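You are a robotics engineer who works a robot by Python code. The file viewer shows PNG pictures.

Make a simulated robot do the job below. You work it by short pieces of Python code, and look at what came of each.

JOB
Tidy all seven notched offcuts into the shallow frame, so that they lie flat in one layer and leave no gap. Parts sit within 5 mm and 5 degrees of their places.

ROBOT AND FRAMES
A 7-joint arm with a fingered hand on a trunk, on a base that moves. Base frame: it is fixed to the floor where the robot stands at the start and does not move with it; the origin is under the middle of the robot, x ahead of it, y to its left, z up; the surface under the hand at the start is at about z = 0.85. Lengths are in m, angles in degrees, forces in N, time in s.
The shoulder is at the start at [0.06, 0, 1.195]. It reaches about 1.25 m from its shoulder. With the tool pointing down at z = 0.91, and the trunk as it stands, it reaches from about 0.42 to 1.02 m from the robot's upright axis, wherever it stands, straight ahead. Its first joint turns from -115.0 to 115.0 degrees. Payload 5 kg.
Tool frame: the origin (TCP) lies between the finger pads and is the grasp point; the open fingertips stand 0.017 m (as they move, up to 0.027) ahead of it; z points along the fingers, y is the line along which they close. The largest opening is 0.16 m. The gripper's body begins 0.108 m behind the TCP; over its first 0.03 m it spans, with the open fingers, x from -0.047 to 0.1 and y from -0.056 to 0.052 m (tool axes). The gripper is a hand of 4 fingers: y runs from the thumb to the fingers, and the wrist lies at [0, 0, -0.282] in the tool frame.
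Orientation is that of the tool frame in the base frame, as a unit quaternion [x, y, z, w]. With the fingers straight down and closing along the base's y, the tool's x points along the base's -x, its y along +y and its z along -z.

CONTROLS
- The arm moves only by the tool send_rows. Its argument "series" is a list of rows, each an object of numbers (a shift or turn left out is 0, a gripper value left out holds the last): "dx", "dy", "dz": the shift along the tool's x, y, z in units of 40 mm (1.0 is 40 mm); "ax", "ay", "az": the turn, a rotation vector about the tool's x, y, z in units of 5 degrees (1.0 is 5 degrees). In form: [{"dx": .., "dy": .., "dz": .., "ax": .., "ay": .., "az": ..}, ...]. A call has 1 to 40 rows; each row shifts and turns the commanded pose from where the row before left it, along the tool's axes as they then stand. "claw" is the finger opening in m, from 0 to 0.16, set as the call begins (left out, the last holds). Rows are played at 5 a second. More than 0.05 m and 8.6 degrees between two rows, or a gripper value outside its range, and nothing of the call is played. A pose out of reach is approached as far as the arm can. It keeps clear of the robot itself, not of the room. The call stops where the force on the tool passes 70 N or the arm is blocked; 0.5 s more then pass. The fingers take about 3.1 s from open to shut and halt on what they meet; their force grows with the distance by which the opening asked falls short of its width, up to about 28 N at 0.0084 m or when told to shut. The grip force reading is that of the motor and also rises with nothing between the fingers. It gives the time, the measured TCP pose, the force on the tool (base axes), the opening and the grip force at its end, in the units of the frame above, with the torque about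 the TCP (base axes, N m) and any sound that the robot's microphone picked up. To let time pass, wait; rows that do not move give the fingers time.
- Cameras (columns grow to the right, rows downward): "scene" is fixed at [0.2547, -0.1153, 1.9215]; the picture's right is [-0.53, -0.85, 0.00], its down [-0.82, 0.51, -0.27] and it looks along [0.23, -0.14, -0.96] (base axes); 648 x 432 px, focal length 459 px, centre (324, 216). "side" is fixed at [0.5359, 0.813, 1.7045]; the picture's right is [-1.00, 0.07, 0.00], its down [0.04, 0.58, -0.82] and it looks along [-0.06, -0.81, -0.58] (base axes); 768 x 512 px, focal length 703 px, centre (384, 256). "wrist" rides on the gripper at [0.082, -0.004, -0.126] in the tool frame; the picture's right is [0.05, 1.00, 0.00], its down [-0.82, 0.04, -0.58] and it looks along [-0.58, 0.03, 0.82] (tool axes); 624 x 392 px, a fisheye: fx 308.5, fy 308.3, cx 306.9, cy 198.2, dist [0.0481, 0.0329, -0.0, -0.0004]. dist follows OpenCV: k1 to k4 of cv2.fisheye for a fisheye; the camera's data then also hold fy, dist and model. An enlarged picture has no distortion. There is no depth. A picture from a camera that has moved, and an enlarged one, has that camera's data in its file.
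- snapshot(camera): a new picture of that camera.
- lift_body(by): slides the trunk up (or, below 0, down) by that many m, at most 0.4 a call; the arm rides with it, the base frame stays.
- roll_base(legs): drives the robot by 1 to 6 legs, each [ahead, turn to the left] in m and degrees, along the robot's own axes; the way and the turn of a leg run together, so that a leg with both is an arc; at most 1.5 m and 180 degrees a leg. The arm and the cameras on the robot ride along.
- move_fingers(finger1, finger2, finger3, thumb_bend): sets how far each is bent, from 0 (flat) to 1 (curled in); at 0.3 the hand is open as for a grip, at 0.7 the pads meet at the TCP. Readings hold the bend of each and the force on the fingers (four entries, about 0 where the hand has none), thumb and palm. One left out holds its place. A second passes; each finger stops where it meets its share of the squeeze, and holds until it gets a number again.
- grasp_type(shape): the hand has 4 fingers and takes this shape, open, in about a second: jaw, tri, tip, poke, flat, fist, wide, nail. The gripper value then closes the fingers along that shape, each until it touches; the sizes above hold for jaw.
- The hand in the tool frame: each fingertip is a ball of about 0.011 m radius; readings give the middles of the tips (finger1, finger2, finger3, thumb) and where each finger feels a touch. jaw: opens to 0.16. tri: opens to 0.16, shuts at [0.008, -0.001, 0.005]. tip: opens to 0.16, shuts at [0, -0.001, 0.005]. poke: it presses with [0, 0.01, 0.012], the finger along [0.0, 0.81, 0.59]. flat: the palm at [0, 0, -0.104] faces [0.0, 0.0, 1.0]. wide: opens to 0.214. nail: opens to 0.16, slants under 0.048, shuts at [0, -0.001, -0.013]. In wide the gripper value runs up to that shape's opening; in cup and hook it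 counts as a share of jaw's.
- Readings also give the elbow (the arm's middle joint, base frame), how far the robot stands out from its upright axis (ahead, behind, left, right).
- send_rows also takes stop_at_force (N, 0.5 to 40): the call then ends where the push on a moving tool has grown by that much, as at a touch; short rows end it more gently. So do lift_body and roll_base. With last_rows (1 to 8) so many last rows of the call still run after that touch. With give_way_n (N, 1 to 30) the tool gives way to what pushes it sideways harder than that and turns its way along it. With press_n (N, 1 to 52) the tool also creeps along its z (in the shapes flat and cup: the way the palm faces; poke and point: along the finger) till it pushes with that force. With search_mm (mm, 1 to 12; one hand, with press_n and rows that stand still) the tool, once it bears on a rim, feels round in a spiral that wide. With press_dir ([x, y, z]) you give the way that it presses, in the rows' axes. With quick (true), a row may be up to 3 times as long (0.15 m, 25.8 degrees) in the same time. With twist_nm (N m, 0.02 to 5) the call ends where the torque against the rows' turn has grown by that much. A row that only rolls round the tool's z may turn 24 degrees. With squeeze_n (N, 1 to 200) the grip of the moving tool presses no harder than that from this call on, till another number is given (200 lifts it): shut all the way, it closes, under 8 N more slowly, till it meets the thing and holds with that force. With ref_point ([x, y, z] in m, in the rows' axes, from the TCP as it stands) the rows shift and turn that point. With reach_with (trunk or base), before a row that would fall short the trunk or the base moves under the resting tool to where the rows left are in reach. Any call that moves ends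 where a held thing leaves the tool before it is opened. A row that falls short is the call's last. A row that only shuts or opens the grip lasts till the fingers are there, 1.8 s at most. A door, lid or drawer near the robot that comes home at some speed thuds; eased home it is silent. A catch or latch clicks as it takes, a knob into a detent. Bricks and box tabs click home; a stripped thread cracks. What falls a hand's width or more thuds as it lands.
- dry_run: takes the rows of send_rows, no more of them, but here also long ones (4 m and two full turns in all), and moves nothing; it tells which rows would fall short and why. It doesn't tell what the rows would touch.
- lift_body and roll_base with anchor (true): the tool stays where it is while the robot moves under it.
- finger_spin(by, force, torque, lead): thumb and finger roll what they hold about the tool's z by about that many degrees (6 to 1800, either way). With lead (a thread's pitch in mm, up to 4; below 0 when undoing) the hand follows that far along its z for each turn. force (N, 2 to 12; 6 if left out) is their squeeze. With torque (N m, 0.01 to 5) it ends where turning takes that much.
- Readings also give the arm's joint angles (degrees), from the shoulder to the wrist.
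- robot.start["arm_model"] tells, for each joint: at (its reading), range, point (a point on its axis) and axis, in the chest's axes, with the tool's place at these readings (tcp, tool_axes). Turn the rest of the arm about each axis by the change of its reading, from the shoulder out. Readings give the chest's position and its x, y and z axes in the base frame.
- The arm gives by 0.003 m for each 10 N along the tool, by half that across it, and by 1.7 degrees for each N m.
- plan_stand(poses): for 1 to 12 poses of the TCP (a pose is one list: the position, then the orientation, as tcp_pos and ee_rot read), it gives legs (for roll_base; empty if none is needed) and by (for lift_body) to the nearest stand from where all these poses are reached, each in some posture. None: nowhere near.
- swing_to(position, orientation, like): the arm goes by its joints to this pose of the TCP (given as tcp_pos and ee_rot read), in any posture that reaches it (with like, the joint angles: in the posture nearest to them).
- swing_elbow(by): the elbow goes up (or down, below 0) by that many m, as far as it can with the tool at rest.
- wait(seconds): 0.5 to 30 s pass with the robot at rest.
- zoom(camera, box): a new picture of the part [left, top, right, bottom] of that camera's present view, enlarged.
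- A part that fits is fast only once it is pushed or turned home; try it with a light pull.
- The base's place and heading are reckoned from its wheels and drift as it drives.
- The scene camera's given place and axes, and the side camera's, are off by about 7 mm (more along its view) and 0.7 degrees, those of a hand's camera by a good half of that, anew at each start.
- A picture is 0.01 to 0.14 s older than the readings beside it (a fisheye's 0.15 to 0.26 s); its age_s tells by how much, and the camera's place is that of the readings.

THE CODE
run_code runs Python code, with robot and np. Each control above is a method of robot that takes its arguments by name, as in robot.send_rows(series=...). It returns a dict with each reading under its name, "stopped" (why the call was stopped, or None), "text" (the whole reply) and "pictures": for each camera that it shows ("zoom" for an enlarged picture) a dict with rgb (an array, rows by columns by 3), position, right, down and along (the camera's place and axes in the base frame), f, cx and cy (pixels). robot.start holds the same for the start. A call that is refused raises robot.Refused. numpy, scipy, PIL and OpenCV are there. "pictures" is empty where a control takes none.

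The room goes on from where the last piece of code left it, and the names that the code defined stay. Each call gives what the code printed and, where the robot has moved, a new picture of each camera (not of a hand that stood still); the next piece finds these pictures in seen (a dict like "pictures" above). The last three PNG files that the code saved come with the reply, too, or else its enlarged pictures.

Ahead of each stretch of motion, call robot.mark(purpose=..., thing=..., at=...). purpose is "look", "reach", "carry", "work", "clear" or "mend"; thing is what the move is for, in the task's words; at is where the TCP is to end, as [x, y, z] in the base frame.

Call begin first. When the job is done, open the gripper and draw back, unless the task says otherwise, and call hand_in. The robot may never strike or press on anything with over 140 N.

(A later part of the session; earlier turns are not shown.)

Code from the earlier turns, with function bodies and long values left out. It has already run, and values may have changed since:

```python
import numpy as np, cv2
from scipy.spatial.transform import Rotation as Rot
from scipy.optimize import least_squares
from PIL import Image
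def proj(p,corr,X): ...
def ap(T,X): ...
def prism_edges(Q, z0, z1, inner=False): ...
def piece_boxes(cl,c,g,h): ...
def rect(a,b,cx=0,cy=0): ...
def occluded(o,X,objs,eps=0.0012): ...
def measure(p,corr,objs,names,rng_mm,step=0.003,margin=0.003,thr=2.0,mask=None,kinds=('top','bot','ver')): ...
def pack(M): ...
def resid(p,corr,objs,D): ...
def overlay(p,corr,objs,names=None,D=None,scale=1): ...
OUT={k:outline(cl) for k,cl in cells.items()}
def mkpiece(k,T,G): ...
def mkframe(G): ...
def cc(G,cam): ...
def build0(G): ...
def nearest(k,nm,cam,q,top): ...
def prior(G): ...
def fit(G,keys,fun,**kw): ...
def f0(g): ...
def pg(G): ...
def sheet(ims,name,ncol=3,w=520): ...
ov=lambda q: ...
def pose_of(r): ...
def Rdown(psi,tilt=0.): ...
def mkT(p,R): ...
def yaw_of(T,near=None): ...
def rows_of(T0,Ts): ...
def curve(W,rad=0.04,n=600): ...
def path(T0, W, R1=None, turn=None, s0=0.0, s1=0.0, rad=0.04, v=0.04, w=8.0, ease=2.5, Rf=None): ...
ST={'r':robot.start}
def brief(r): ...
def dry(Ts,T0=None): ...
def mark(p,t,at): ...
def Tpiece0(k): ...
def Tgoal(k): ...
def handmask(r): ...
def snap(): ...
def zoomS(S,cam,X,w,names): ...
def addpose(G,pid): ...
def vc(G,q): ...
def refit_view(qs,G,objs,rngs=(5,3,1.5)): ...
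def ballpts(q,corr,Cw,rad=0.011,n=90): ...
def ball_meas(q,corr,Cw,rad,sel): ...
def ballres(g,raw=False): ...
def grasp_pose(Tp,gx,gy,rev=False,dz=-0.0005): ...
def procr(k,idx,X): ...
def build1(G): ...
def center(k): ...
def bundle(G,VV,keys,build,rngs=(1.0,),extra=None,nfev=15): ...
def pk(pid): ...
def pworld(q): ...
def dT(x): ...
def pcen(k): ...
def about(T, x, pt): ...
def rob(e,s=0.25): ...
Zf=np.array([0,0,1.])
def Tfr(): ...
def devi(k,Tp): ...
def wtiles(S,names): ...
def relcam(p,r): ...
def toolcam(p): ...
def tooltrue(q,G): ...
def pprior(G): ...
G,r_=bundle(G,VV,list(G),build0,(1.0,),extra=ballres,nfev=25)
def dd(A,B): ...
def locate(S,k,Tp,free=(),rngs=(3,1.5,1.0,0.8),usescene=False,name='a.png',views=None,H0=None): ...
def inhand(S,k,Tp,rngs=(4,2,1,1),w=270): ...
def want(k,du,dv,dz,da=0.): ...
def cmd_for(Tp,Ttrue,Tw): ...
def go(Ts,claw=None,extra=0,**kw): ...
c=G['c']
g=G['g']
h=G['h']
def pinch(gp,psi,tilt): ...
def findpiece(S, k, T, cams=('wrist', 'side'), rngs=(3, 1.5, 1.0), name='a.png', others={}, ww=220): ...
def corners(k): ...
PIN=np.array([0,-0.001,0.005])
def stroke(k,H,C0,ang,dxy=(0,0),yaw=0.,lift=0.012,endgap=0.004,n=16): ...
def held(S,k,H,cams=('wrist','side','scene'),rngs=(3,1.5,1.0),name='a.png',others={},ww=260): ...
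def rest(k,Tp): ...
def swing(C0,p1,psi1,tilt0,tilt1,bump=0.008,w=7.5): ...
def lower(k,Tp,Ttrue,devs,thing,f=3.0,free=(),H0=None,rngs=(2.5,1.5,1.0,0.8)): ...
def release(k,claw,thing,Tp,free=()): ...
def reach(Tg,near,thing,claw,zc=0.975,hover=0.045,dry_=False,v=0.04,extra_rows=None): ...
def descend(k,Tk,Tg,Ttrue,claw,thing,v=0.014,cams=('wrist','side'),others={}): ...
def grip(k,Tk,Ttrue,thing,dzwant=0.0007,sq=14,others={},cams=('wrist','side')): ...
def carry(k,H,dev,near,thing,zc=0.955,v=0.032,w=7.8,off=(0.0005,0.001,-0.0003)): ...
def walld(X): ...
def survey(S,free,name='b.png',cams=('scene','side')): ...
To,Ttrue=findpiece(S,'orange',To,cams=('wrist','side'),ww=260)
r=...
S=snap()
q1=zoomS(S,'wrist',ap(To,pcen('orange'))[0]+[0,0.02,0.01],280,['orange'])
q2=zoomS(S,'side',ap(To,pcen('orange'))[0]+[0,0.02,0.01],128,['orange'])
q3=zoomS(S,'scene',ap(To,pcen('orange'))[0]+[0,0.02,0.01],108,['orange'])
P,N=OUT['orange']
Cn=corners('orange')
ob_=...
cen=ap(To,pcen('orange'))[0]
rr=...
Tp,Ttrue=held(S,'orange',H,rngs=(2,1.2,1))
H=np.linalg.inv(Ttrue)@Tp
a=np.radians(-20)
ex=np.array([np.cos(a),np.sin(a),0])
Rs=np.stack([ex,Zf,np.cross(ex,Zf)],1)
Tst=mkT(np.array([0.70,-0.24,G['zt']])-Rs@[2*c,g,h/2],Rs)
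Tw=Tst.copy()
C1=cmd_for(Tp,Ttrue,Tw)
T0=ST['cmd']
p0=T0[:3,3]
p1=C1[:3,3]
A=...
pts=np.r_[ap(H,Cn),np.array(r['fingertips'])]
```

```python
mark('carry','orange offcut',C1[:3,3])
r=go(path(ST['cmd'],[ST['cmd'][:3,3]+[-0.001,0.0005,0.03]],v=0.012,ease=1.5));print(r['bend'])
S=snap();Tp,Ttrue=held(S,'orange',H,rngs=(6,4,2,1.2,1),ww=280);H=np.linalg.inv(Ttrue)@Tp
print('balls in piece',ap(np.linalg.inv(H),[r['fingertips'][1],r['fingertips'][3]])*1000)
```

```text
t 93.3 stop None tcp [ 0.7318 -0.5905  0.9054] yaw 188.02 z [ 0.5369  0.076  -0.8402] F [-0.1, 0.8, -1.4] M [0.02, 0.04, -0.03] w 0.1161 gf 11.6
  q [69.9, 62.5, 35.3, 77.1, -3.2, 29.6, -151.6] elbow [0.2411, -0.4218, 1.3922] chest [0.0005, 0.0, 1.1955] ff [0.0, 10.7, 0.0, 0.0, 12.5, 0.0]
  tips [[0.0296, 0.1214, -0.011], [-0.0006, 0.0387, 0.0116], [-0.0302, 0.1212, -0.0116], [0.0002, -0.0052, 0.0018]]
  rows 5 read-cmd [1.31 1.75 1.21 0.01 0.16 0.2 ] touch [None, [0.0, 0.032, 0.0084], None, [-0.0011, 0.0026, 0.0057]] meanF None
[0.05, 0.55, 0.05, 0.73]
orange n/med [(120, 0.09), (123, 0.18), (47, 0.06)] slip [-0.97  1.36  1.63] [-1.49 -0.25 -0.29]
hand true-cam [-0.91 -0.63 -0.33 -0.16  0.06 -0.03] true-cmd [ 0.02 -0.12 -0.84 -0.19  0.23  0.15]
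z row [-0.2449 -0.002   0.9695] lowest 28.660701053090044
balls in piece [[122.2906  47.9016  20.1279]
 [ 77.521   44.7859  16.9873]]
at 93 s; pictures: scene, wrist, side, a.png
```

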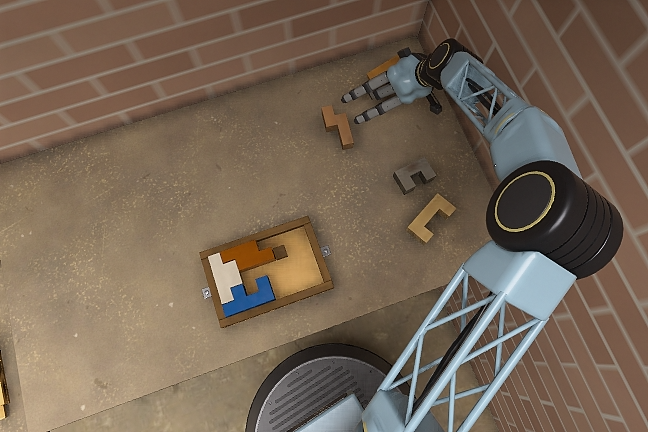

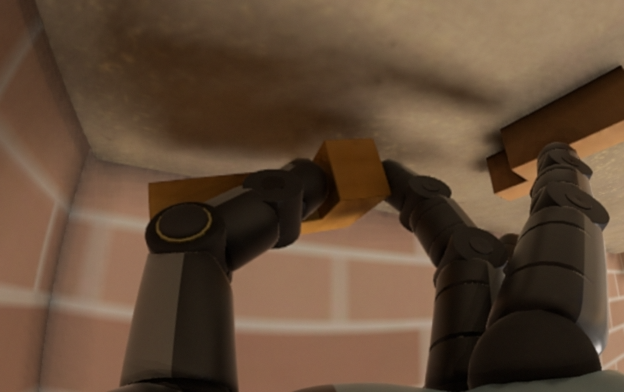

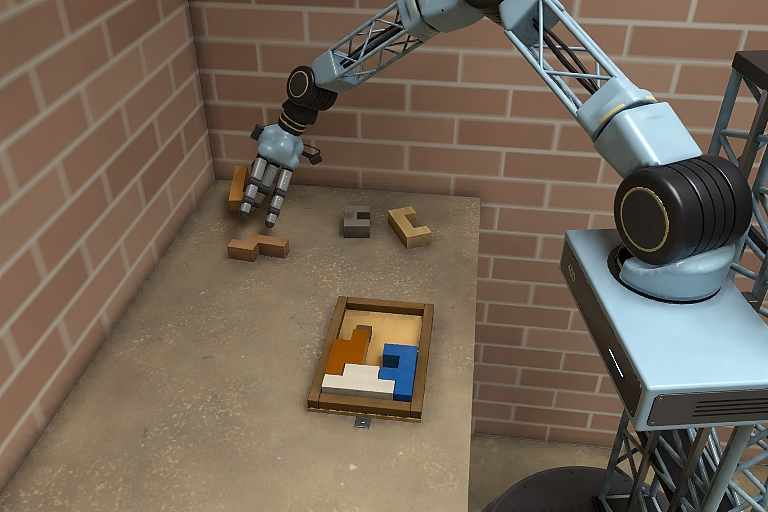

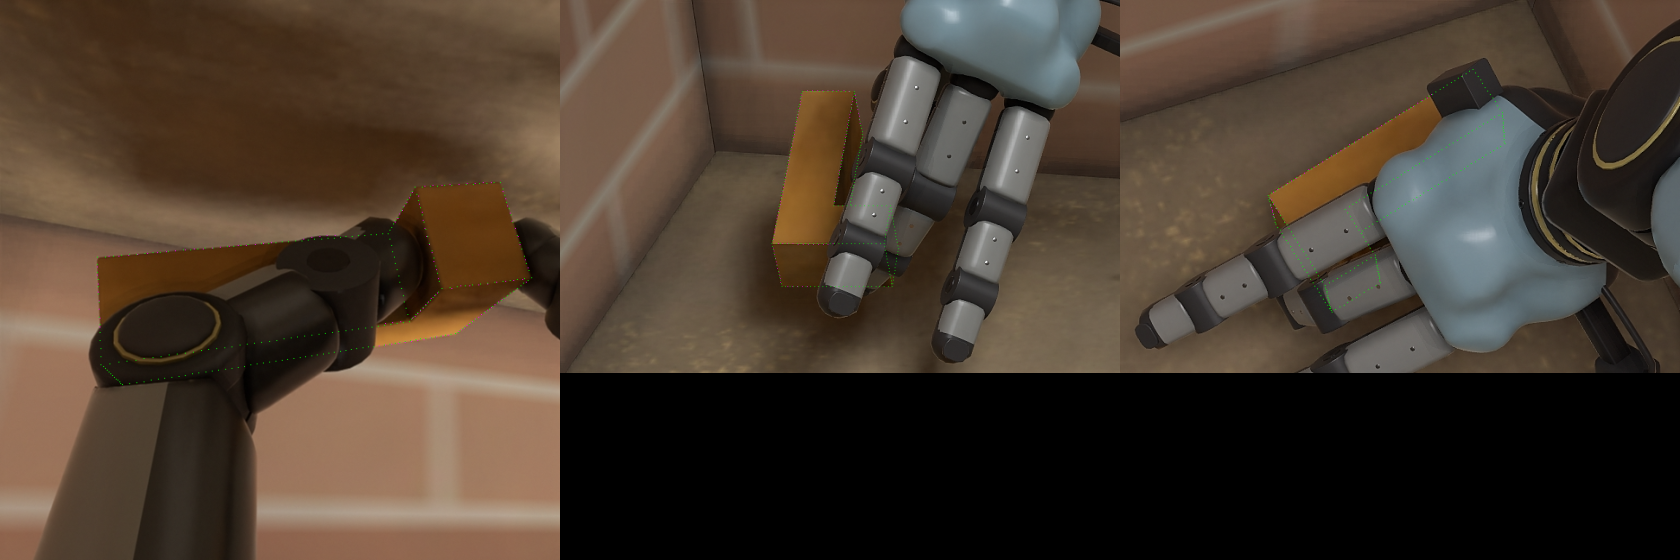

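```python
C1=cmd_for(Tp,Ttrue,Tw)
T0=ST['cmd'];p0=T0[:3,3];p1=C1[:3,3]
A=path(T0,[[p0[0]-0.004,p0[1]+0.003,0.97],[p1[0],p1[1],0.962],p1],C1[:3,:3],turn=yaw_of(C1,70)-yaw_of(T0,188),s0=0.04,s1=0.02,rad=0.045,v=0.026,w=7,ease=3)
mark('carry','orange offcut',C1[:3,3])
r=go(A);print(r['bend'])
S=snap();Tp,Ttrue=held(S,'orange',H,rngs=(6,4,2,1.2,1),ww=280);H=np.linalg.inv(Ttrue)@Tp
print('balls in piece',ap(np.linalg.inv(H),[r['fingertips'][1],r['fingertips'][3]])*1000)
Tw=rest('orange',Tp);C1=cmd_for(Tp,Ttrue,Tw);print(dd(C1,ST['cmd']))
```

```text
t 99.2 stop None tcp [ 0.7225 -0.2515  0.91  ] yaw 56.04 z [ 0.5593  0.6367 -0.5309] F [0.8, -0.4, -1.3] M [0.01, 0.01, 0.04] w 0.1161 gf 10.7
  q [55.7, 55.5, 20.3, 101.2, 62.0, 48.4, -68.1] elbow [0.318, -0.3517, 1.4399] chest [-0.0003, -0.0005, 1.1919] ff [0.1, 10.7, 0.1, 0.0, 10.7, 0.1]
  tips [[0.0305, 0.1202, -0.012], [-0.0006, 0.0387, 0.0116], [-0.0296, 0.121, -0.0108], [0.0002, -0.0052, 0.0018]]
  rows 28 read-cmd [1.53 0.53 1.87 0.11 0.04 0.25] touch [None, [-0.0002, 0.0316, 0.0098], None, [0.0, 0.0038, 0.0054]] meanF None
[0.05, 0.55, 0.05, 0.73]
orange n/med [(113, 0.11), (206, 0.24), (171, 0.18)] slip [ 0.23  0.19 -0.61] [-0.17 -0.24 -0.06]
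hand true-cam [-0.67  0.92 -0.53 -0.17  0.02  0.1 ] true-cmd [0.93 0.   1.08 0.02 0.04 0.32]
z row [0.0007 1.     0.0042] lowest 15.289930421813702
balls in piece [[122.2401  48.1827  20.3461]
 [ 77.4524  45.2934  17.2464]]
[ -0.01  -0.08 -15.43   0.24  -0.04  -0.  ]
at 99 s; pictures: scene, wrist, side, a.png
```

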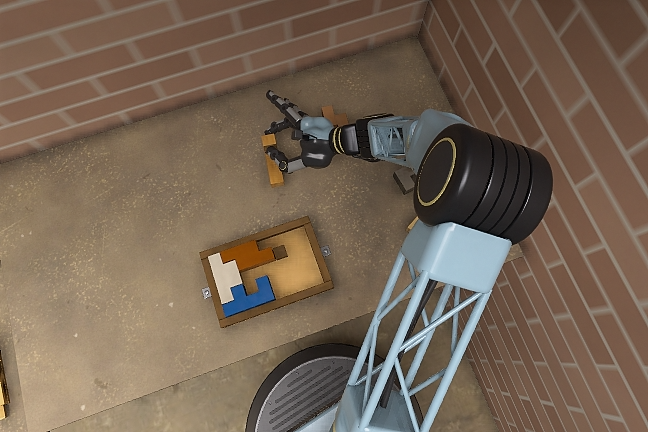

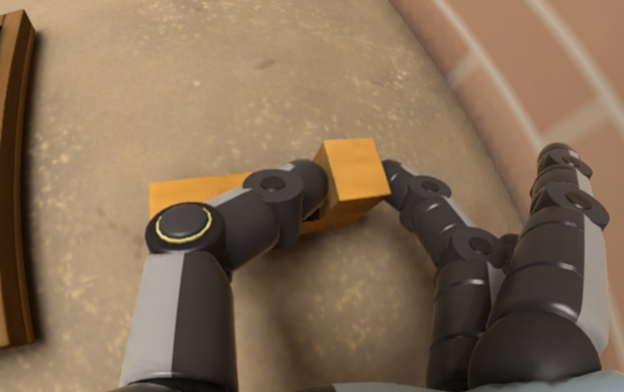

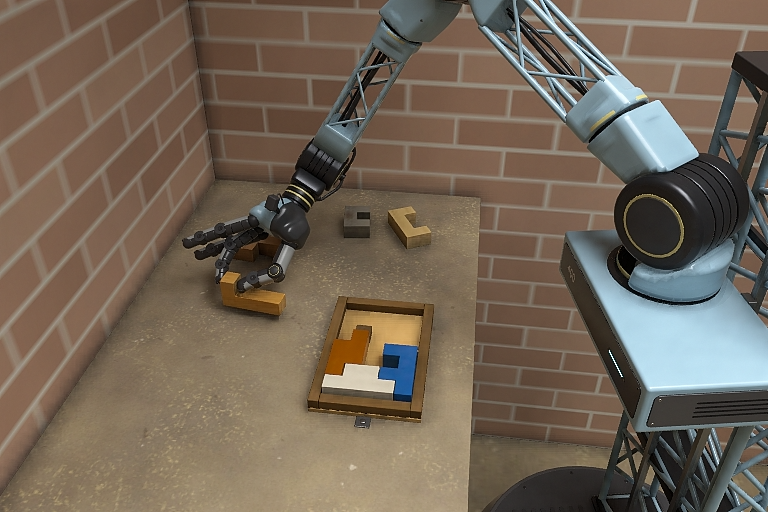

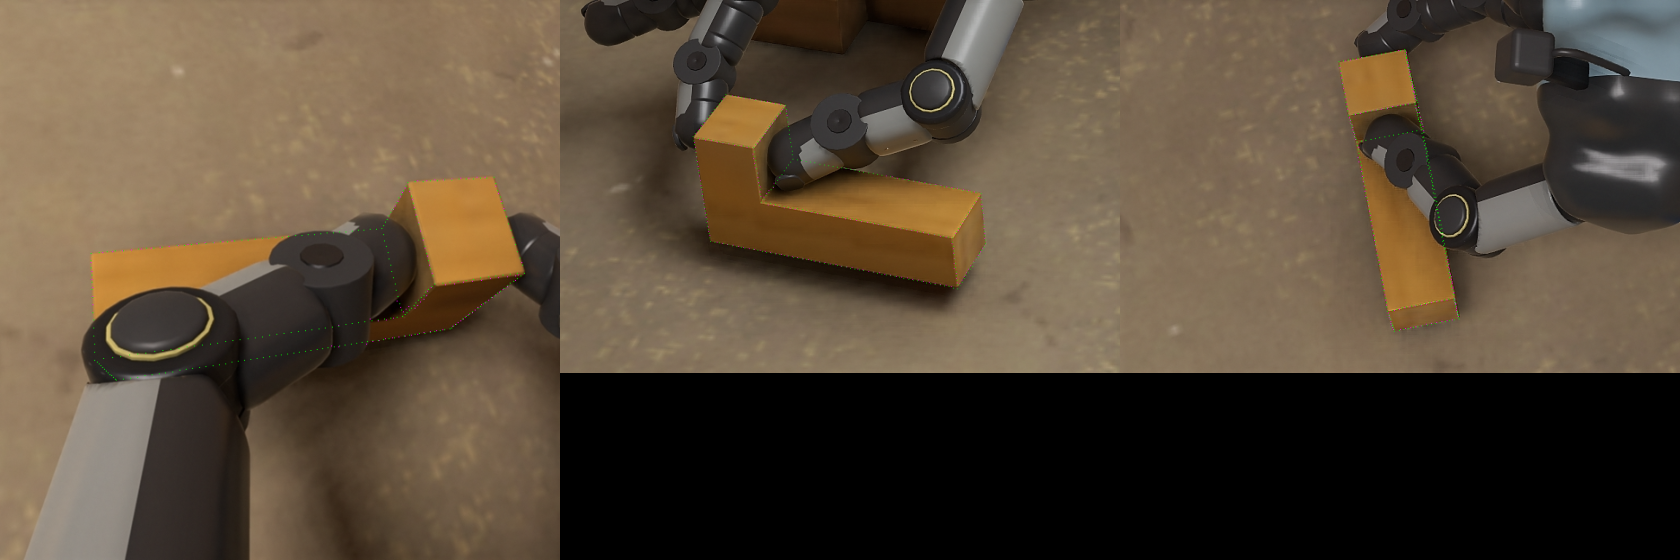

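```python
def lifted(C_,dz):
    T=C_.copy();T[2,3]+=dz;return T
mark('carry','orange offcut',C1[:3,3])
r=go([lifted(C1,0.010),lifted(C1,0.005),lifted(C1,0.0015),lifted(C1,-0.0012)],stop_at_force=2.0)
r=robot.move_fingers(finger2=0.50,thumb_bend=0.71);ST['r']=r;brief(r);print(r['bend'],r.get('touch'))
S=snap();To,Ttrue=findpiece(S,'orange',Tw,cams=('wrist','side','scene'),ww=280,rngs=(4,2,1))
print('balls in piece',ap(np.linalg.inv(To)@Ttrue,[r['fingertips'][1],r['fingertips'][3]])*1000)
```

```text
t 100.8 stop stopped in row 4: the force on the tool changed by as much as was asked; the commanded pose now lies on the row's line, as far along as the tool got tcp [ 0.7215 -0.2507  0.8945] yaw 56.17 z [ 0.5584  0.6377 -0.5307] F [-0.1, 0.2, 0.7] M [-0.01, -0.01, 0.01] w 0.1156 gf 10.9
  q [55.8, 57.1, 20.5, 100.8, 62.1, 47.7, -69.4] elbow [0.3189, -0.3555, 1.4331] chest [-0.0004, -0.0005, 1.1919] ff [0.0, 11.0, 0.0, 0.0, 11.6, 0.0]
  tips [[0.0305, 0.1202, -0.012], [-0.0006, 0.0387, 0.0116], [-0.0296, 0.121, -0.0108], [0.0005, -0.0051, 0.0015]]
  rows 4 read-cmd [ 0.54  1.41  3.   -0.16  0.01  0.39] touch [None, [0.0, 0.0318, 0.0092], None, [-0.0006, 0.0036, 0.0043]] meanF None
t 102.1 stop None tcp [ 0.7206 -0.25    0.8957] yaw 55.91 z [ 0.561   0.6366 -0.5291] F [-0.6, 1.2, 4.4] M [0.07, -0.01, -0.02] w 0.1193 gf 2.2
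  q [55.8, 57.0, 20.4, 100.8, 62.0, 48.0, -69.1] elbow [0.3179, -0.3564, 1.4295] chest [-0.0008, -0.0003, 1.1919] ff [0.1, 0.0, 0.1, 0.0, 4.3, 0.0]
  tips [[0.0305, 0.1202, -0.012], [-0.0001, 0.0481, 0.0121], [-0.0296, 0.121, -0.0108], [0.0004, -0.0088, 0.0029]]
[0.05, 0.5, 0.05, 0.7] [None, None, None, [-0.0069, -0.0108, 0.018]]
orange n/med [(121, 0.2), (213, 0.13), (144, 0.18)] moved [-0.31  0.61] 0.26
hand true-cam [ 0.2  -0.35  0.95 -0.06 -0.    0.1 ] true-cmd [ 0.3   0.43  1.85  0.04 -0.01  0.3 ]
balls in piece [[131.0408  52.0084  22.5311]
 [ 74.121   45.9355  15.7664]]
at 102 s; pictures: scene, wrist, side, a.png
```

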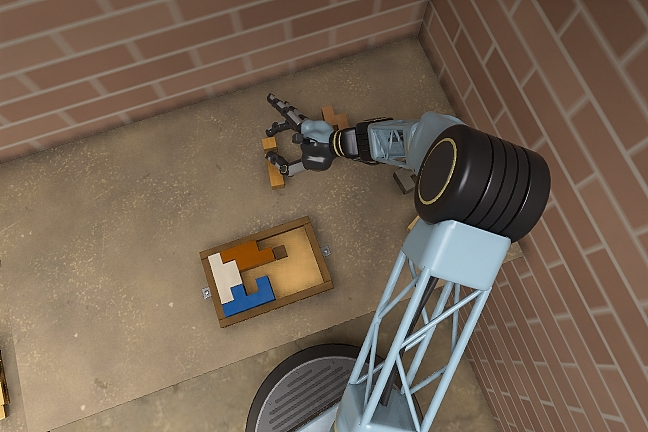

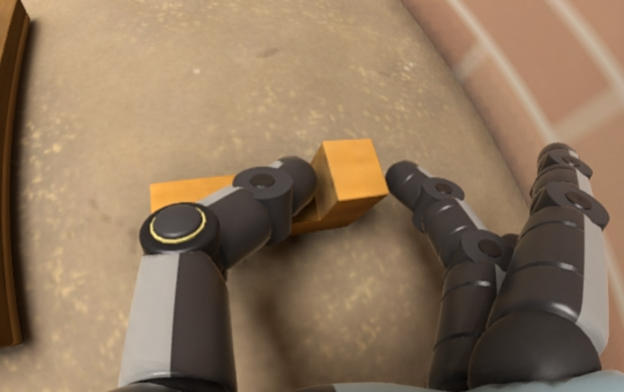

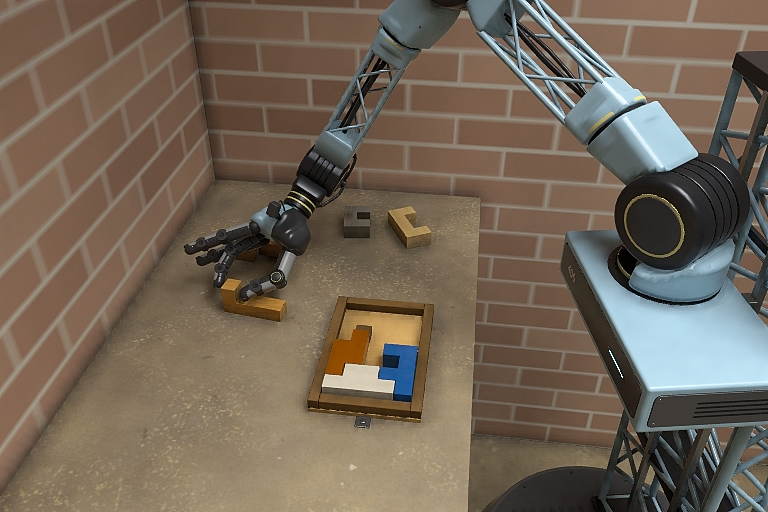

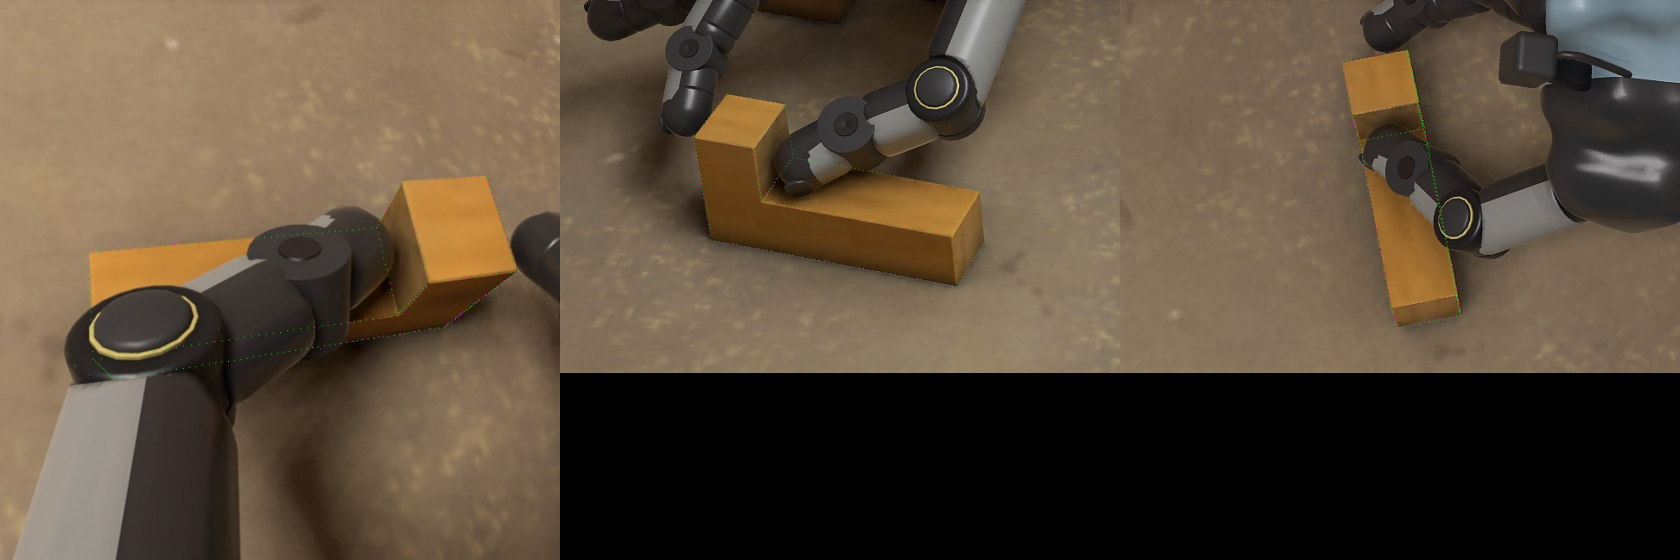

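```python
C0=ST['cmd'];exp_=To[:3,0]
psi=np.degrees(np.arctan2(To[1,0],To[0,0]))+90
gpl=np.array([2*c,g+0.0205,0.008]);gp=ap(To,gpl)[0]
mark('clear','orange offcut',C0[:3,3]+[0,0,0.04])
r=go(path(C0,[C0[:3,3]-exp_*0.0025+[0,0,0.01],C0[:3,3]-exp_*0.003+[0,0,0.04]],rad=0.005,v=0.014,ease=1.5))
r=robot.grasp_type(shape='tip');ST['r']=r;brief(r)
off=np.array([0.002,0.003,-0.001])
Tg=pinch(gp-off+[0,0,0.006],psi,-42);T0=ST['cmd'];p0=T0[:3,3];p1=Tg[:3,3]
A=path(T0,[p0+[0,0,0.012],[p1[0],p1[1],p0[2]+0.012],p1],Tg[:3,:3],s0=0.002,s1=0.035,rad=0.02,v=0.014,w=7.5,ease=2.5)
print(len(A),psi)
for T in A[::2]: print(ap(np.linalg.inv(To)@T,[[0,0.0785,0.006],[0,-0.0805,0.004]]).round(3).ravel())
```

```text
t 103.4 stop None tcp [ 0.719  -0.2487  0.9328] yaw 55.94 z [ 0.5601  0.6347 -0.5324] F [-0.1, -0.1, -0.4] M [-0.02, 0.02, -0.03] w 0.1205 gf 0.1
  q [56.2, 52.9, 20.8, 102.7, 61.6, 48.7, -66.8] elbow [0.308, -0.3415, 1.4626] chest [-0.0002, -0.0005, 1.1919] ff [0.0, 0.0, 0.0, 0.0, 0.0, 0.0]
  tips [[0.0305, 0.1202, -0.012], [0.0007, 0.0498, 0.0077], [-0.0296, 0.121, -0.0108], [0.0006, -0.011, 0.0025]]
  rows 5 read-cmd [ 0.86  2.4  -0.9  -0.21  0.13  0.13] touch None meanF None
t 104.3 stop None tcp [ 0.7189 -0.2486  0.9324] yaw 56.26 z [ 0.5562  0.6403 -0.5298] F [-0.3, 0.0, 0.1] M [0.02, 0.0, -0.01] w 0.1599 gf 0.1
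  q [56.2, 52.9, 20.8, 102.7, 61.6, 48.8, -66.8] elbow [0.3071, -0.3456, 1.4615] chest [-0.0003, -0.0005, 1.1919] ff [0.0, 0.1, 0.0, 0.1, 0.1, 0.0]
  tips [[0.0299, 0.1238, -0.0149], [-0.0003, 0.0883, 0.0064], [-0.0305, 0.1242, -0.0149], [0.0, -0.0886, 0.0064]]
19 70.31855748419328
[ 0.155  0.102  0.035  0.003  0.071 -0.002]
[ 0.153  0.109  0.031 -0.     0.078  0.   ]
[ 0.147  0.109  0.024 -0.008  0.08   0.001]
[ 0.142  0.106  0.018 -0.014  0.08   0.002]
[ 0.138  0.098  0.014 -0.019  0.077  0.004]
[ 0.137  0.089  0.012 -0.021  0.074  0.007]
[ 0.137  0.078  0.012 -0.022  0.07   0.009]
[ 0.137  0.064  0.012 -0.022  0.065  0.011]
[ 0.137  0.038  0.012 -0.022  0.04   0.011]
[ 0.137  0.027  0.012 -0.022  0.029  0.011]
at 104 s; pictures: scene, wrist, side
```

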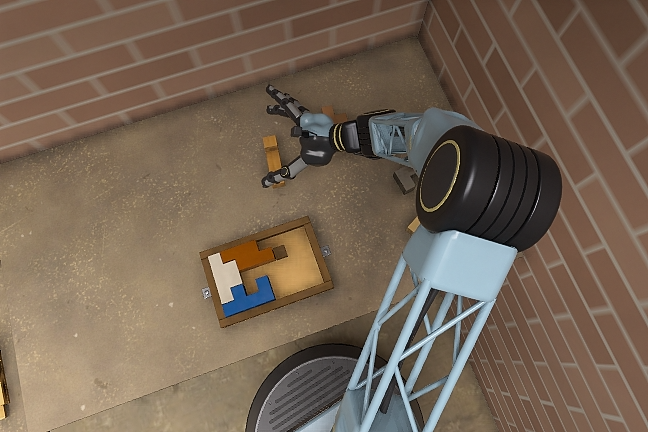

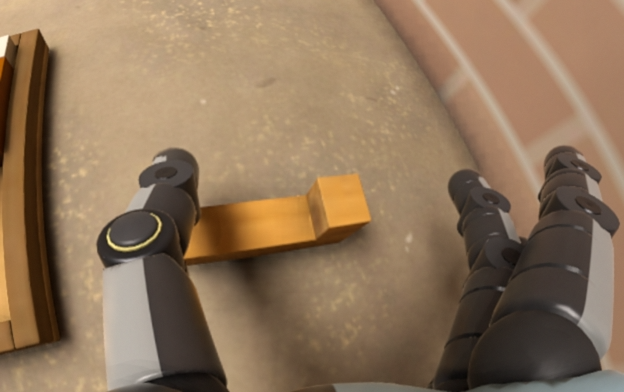

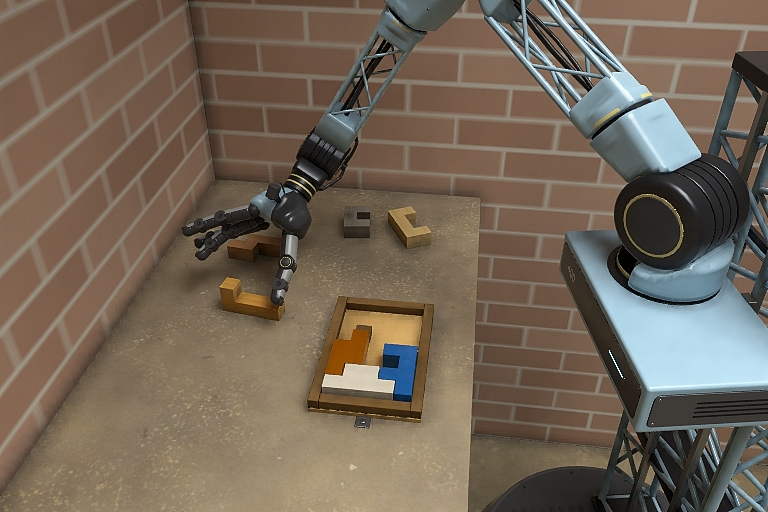

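```python
mark('work','orange offcut',Tg[:3,3])
r=go(A,claw=0.135)
S=snap();To,Ttrue=findpiece(S,'orange',To,cams=('wrist','scene'),ww=300,rngs=(4,2,1))
pin=ap(np.linalg.inv(To)@Ttrue,PIN)[0];print('pinch in piece',pin*1000,gpl*1000)
print('tips z',(ap(Ttrue,r['fingertips'])[:,2]-G['zt'])*1000)
```

```text
t 108.5 stop None tcp [ 0.7055 -0.2299  0.879 ] yaw 70.71 z [-0.2211 -0.6311 -0.7435] F [1.0, 1.0, 0.3] M [-0.02, 0.0, -0.03] w 0.135 gf 0.1
  q [-19.5, 59.6, -34.3, 94.3, -15.3, 45.5, 28.4] elbow [0.4914, 0.1261, 1.4144] chest [-0.0003, -0.0002, 1.1914] ff [0.0, 0.0, 0.1, 0.0, 0.0, 0.0]
  tips [[0.0303, 0.1254, -0.0149], [-0.0001, 0.0781, 0.0067], [-0.03, 0.1248, -0.0146], [-0.0008, -0.0805, 0.0039]]
  rows 19 read-cmd [2.18 2.35 0.48 0.03 0.01 0.39] touch None meanF None
orange n/med [(200, 0.11), (169, 0.22)] moved [ 2.76 -3.51] -0.41
hand true-cam [ 0.76  1.53 -0.94  0.22  0.07  0.09] true-cmd [ 2.12  3.51 -0.51  0.17  0.05  0.52]
pinch in piece [54.1407 27.6271  5.1295] [58.0246 21.1416  8.    ]
tips z [21.35   25.6381 61.3672 28.4873]
at 109 s; pictures: scene, wrist, side, a.png
```

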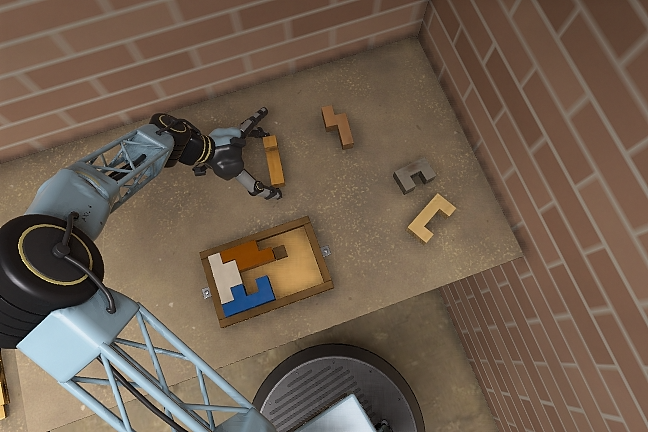

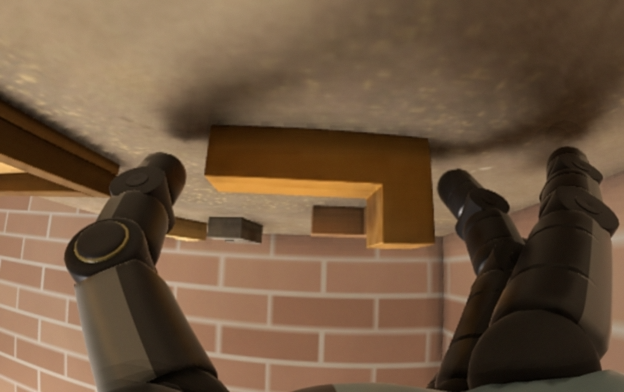

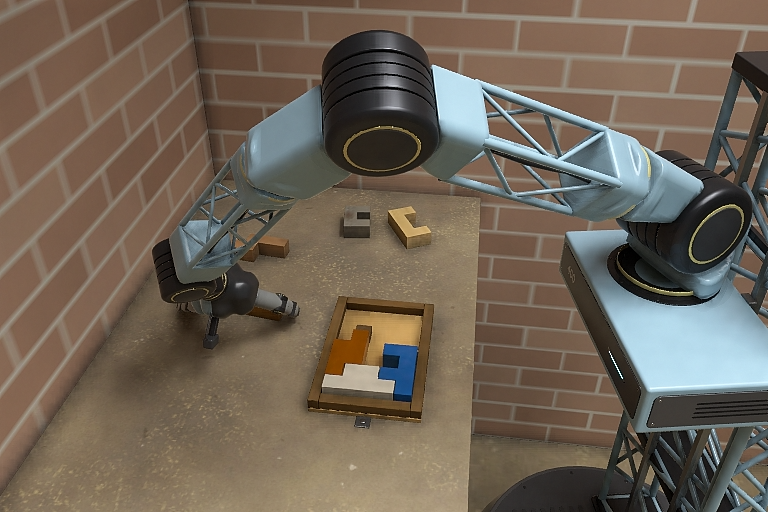

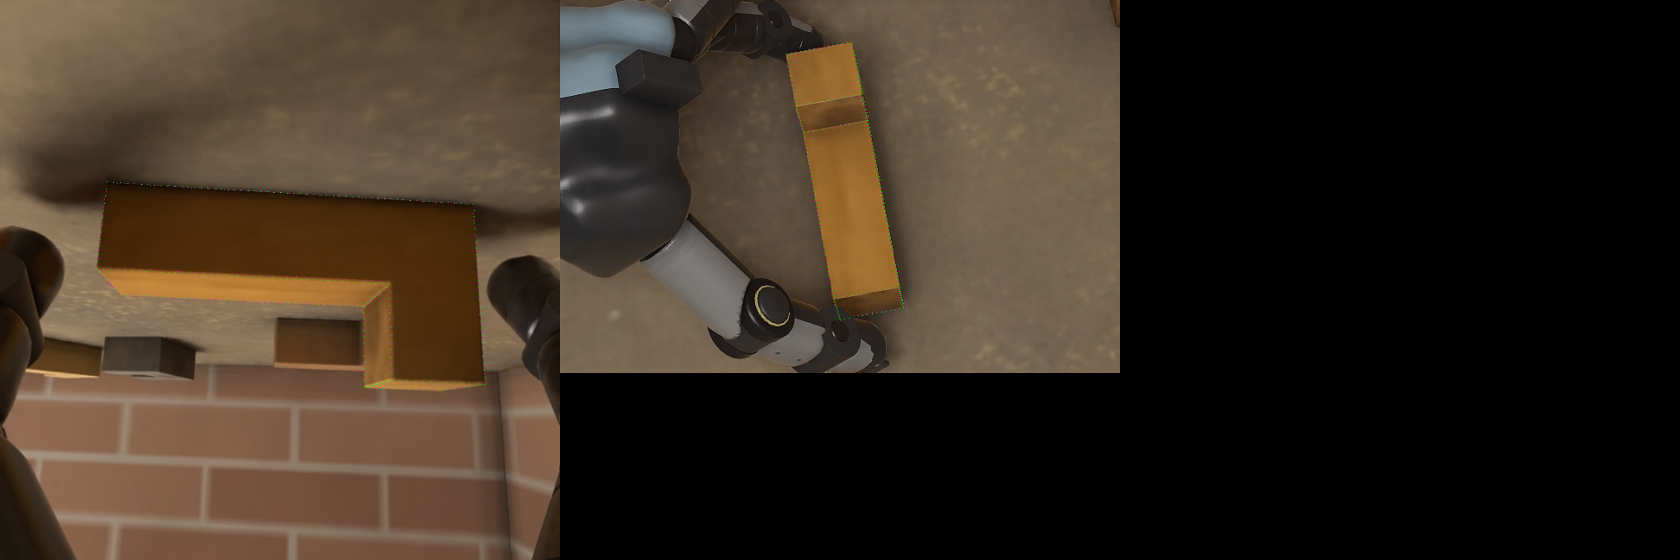

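```python
gpl=np.array([2*c,0.0206,0.0087]);psi=np.degrees(np.arctan2(To[1,0],To[0,0]))+90
d=ap(To,gpl)[0]-ap(Ttrue,PIN)[0];C0=ST['cmd'];C1=mkT(C0[:3,3]+d,Rot.from_rotvec([0,0,np.radians(psi-yaw_of(Ttrue,70))]).as_matrix()@C0[:3,:3])
mark('work','orange offcut',C1[:3,3])
r=go(path(C0,[C1[:3,3]],C1[:3,:3],v=0.005,ease=1))
S=snap();To,Ttrue=findpiece(S,'orange',To,cams=('wrist','scene'),ww=300,rngs=(2,1))
b=ap(np.linalg.inv(To)@Ttrue,[r['fingertips'][1],r['fingertips'][3]]);print('balls',b*1000)
if b[1,1]<0.0235 and b[1,2]>0.0055:
    r=go([],claw=0.0,extra=1,squeeze_n=20)
    S=snap();H,im=inhand(S,'orange',To,w=310);Image.fromarray(im).save('b.png')
```

```text
t 109.4 stop None tcp [ 0.7069 -0.2338  0.871 ] yaw 69.68 z [-0.232  -0.6279 -0.7429] F [0.0, 0.1, 0.7] M [0.01, 0.02, -0.02] w 0.135 gf 0.0
  q [-18.6, 60.8, -34.1, 92.9, -14.7, 46.1, 28.6] elbow [0.4976, 0.1225, 1.4045] chest [-0.0002, -0.0002, 1.1914] ff [0.0, 0.0, 0.0, 0.1, 0.0, 0.1]
  tips [[0.0303, 0.1254, -0.0149], [-0.0001, 0.0781, 0.0067], [-0.03, 0.1248, -0.0146], [-0.0008, -0.0805, 0.0039]]
  rows 3 read-cmd [ 1.16  3.14 -0.49 -0.03 -0.03  0.28] touch None meanF None
orange n/med [(196, 0.13), (170, 0.23)] moved [ 0.02 -0.07] 0.09
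hand true-cam [ 1.33  2.68  0.31  0.17 -0.01  0.14] true-cmd [ 1.56  3.32 -0.7   0.15 -0.02  0.41]
balls [[136.5625  19.155   10.4675]
 [-22.0303  21.807    8.5747]]
t 111.1 stop None tcp [ 0.707  -0.2338  0.8711] yaw 69.68 z [-0.232  -0.6279 -0.7429] F [0.8, -0.6, 0.2] M [0.02, -0.06, -0.03] w 0.1077 gf 20.7
  q [-18.6, 60.7, -34.1, 92.9, -14.7, 46.0, 28.6] elbow [0.4962, 0.1216, 1.4063] chest [-0.0002, -0.0002, 1.1914] ff [0.6, 10.8, 0.1, 0.1, 10.8, 0.1]
  tips [[0.0305, 0.1208, -0.0117], [0.0005, 0.0621, 0.0058], [-0.0291, 0.1209, -0.0116], [-0.0001, -0.0709, 0.0048]]
  rows 1 read-cmd [ 1.26  3.14 -0.39 -0.03 -0.03  0.28] touch [[0.0368, 0.1208, -0.0032], [0.0006, 0.0539, 0.0059], None, [-0.0008, -0.0614, 0.0016]] meanF [-0.06, 0.23, -0.08]
inhand n 240 med 0.15970378078523736 centre in tool mm [-11.857   -1.3334   2.3363] axes x [-0.0121  0.9997  0.0233] z [-0.751  -0.0244  0.6598]
at 111 s; pictures: scene, wrist, side, a.png, b.png
```

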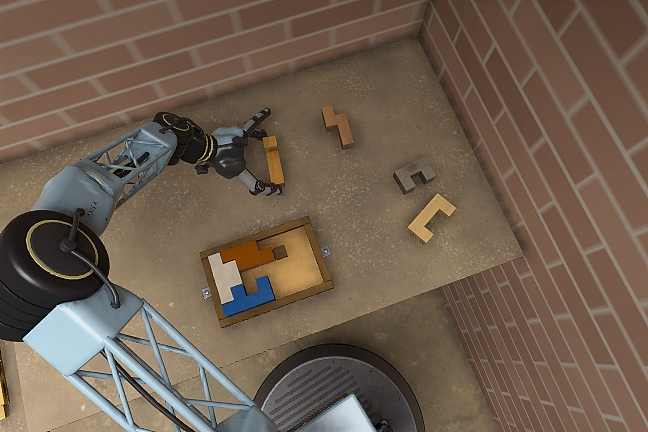

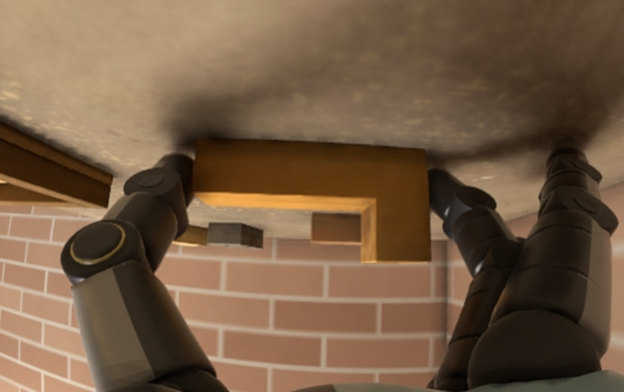

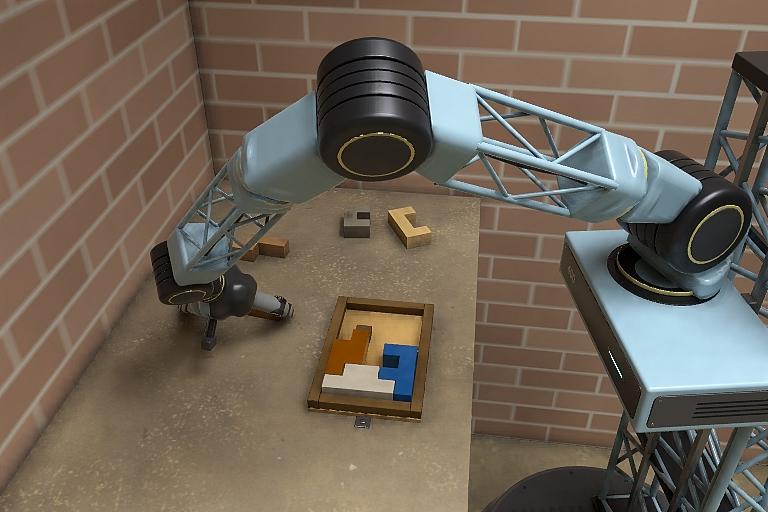

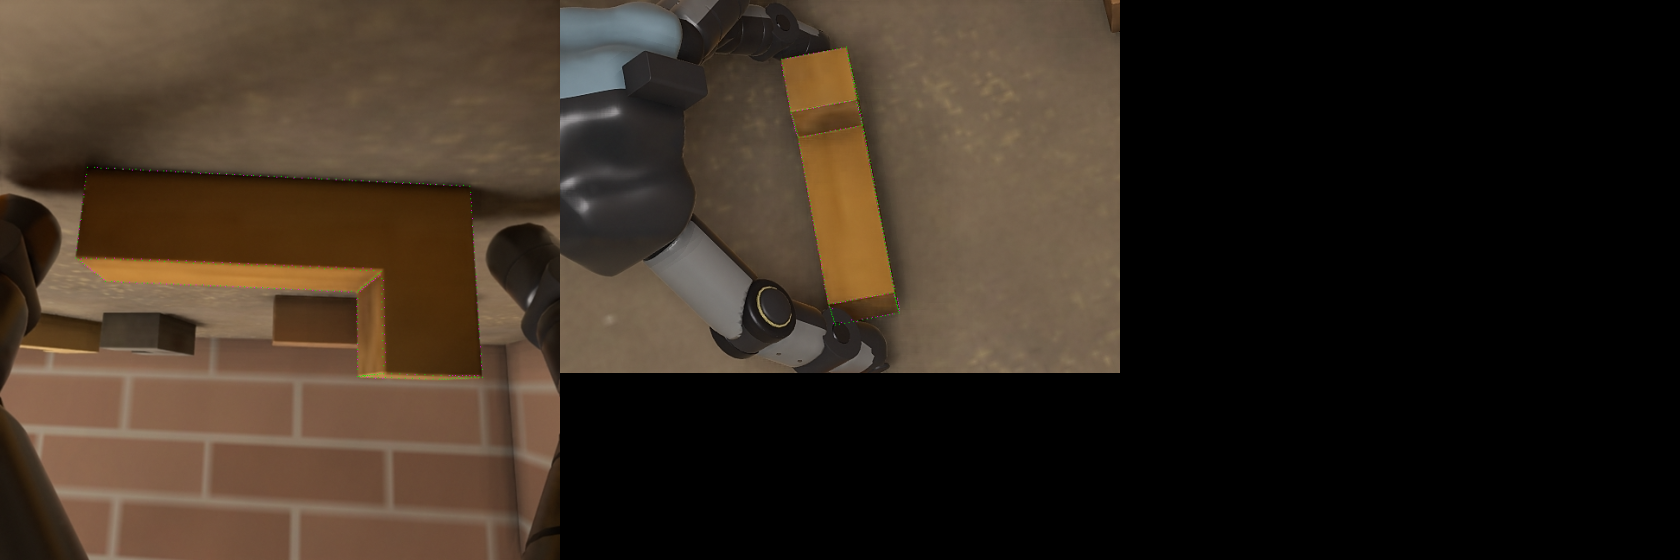

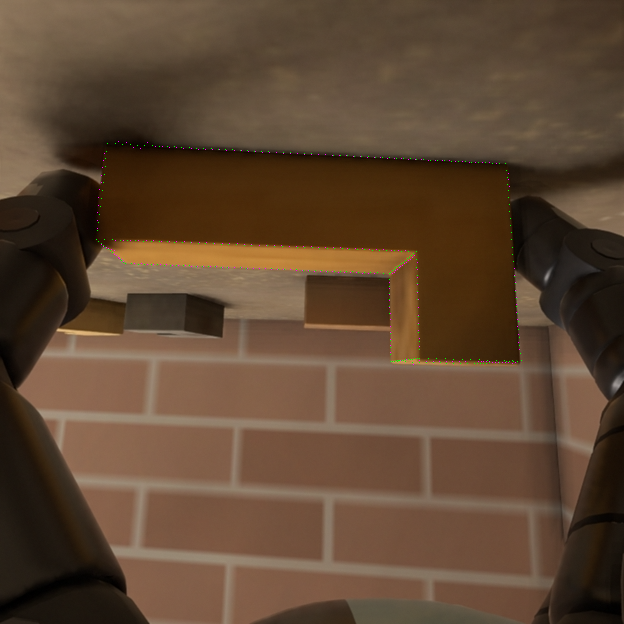

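```python
A=stroke('orange',H,ST['cmd'],89,lift=0.012,endgap=0.007)
mark('work','orange offcut',A[-1][:3,3])
r=go(A)
S=snap();Tp,Ttrue=held(S,'orange',H,rngs=(4,2,1,1),ww=310)
Tw=rest('orange',Tp);C1=cmd_for(Tp,Ttrue,Tw);print(dd(C1,ST['cmd']));print('tips z above table',(ap(Ttrue,r['fingertips'])[:,2]-G['zt'])*1000)
```

```text
t 114.8 stop None tcp [ 0.7049 -0.2424  0.8848] yaw 69.72 z [ 0.2537  0.6827 -0.6853] F [-0.6, -0.5, 1.0] M [-0.07, -0.19, 0.0] w 0.1152 gf 20.8
  q [49.5, 56.8, 17.6, 92.3, 37.2, 54.5, -45.3] elbow [0.3537, -0.3246, 1.4325] chest [-0.0004, -0.0004, 1.1916] ff [0.0, 19.0, 2.5, 0.0, 19.0, 0.0]
  tips [[0.0305, 0.0953, 0.0044], [0.0005, 0.0621, 0.0058], [-0.0297, 0.0948, 0.0042], [-0.0003, -0.0686, 0.0044]]
  rows 16 read-cmd [ 1.62  1.09  1.18 -0.28 -0.01  0.33] touch [None, [0.0001, 0.0551, 0.0054], [-0.0366, 0.1025, 0.0115], [0.0002, -0.0601, 0.0046]] meanF None
orange n/med [(169, 0.05), (198, 0.12), (107, 0.07)] slip [-0.61 -0.24  0.39] [ 0.28 -1.51 -0.13]
hand true-cam [ 0.93 -0.68  1.07 -0.14  0.05  0.07] true-cmd [ 1.03  0.08  0.29 -0.27  0.03  0.37]
z row [-0.0003  0.0204 -0.9998] lowest 10.65163403989322
[ -0.07  -0.19 -11.11   1.09  -0.42  -0.  ]
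tips z above table [55.9119 33.0653 12.2077 33.2859]
at 115 s; pictures: scene, wrist, side, a.png
```

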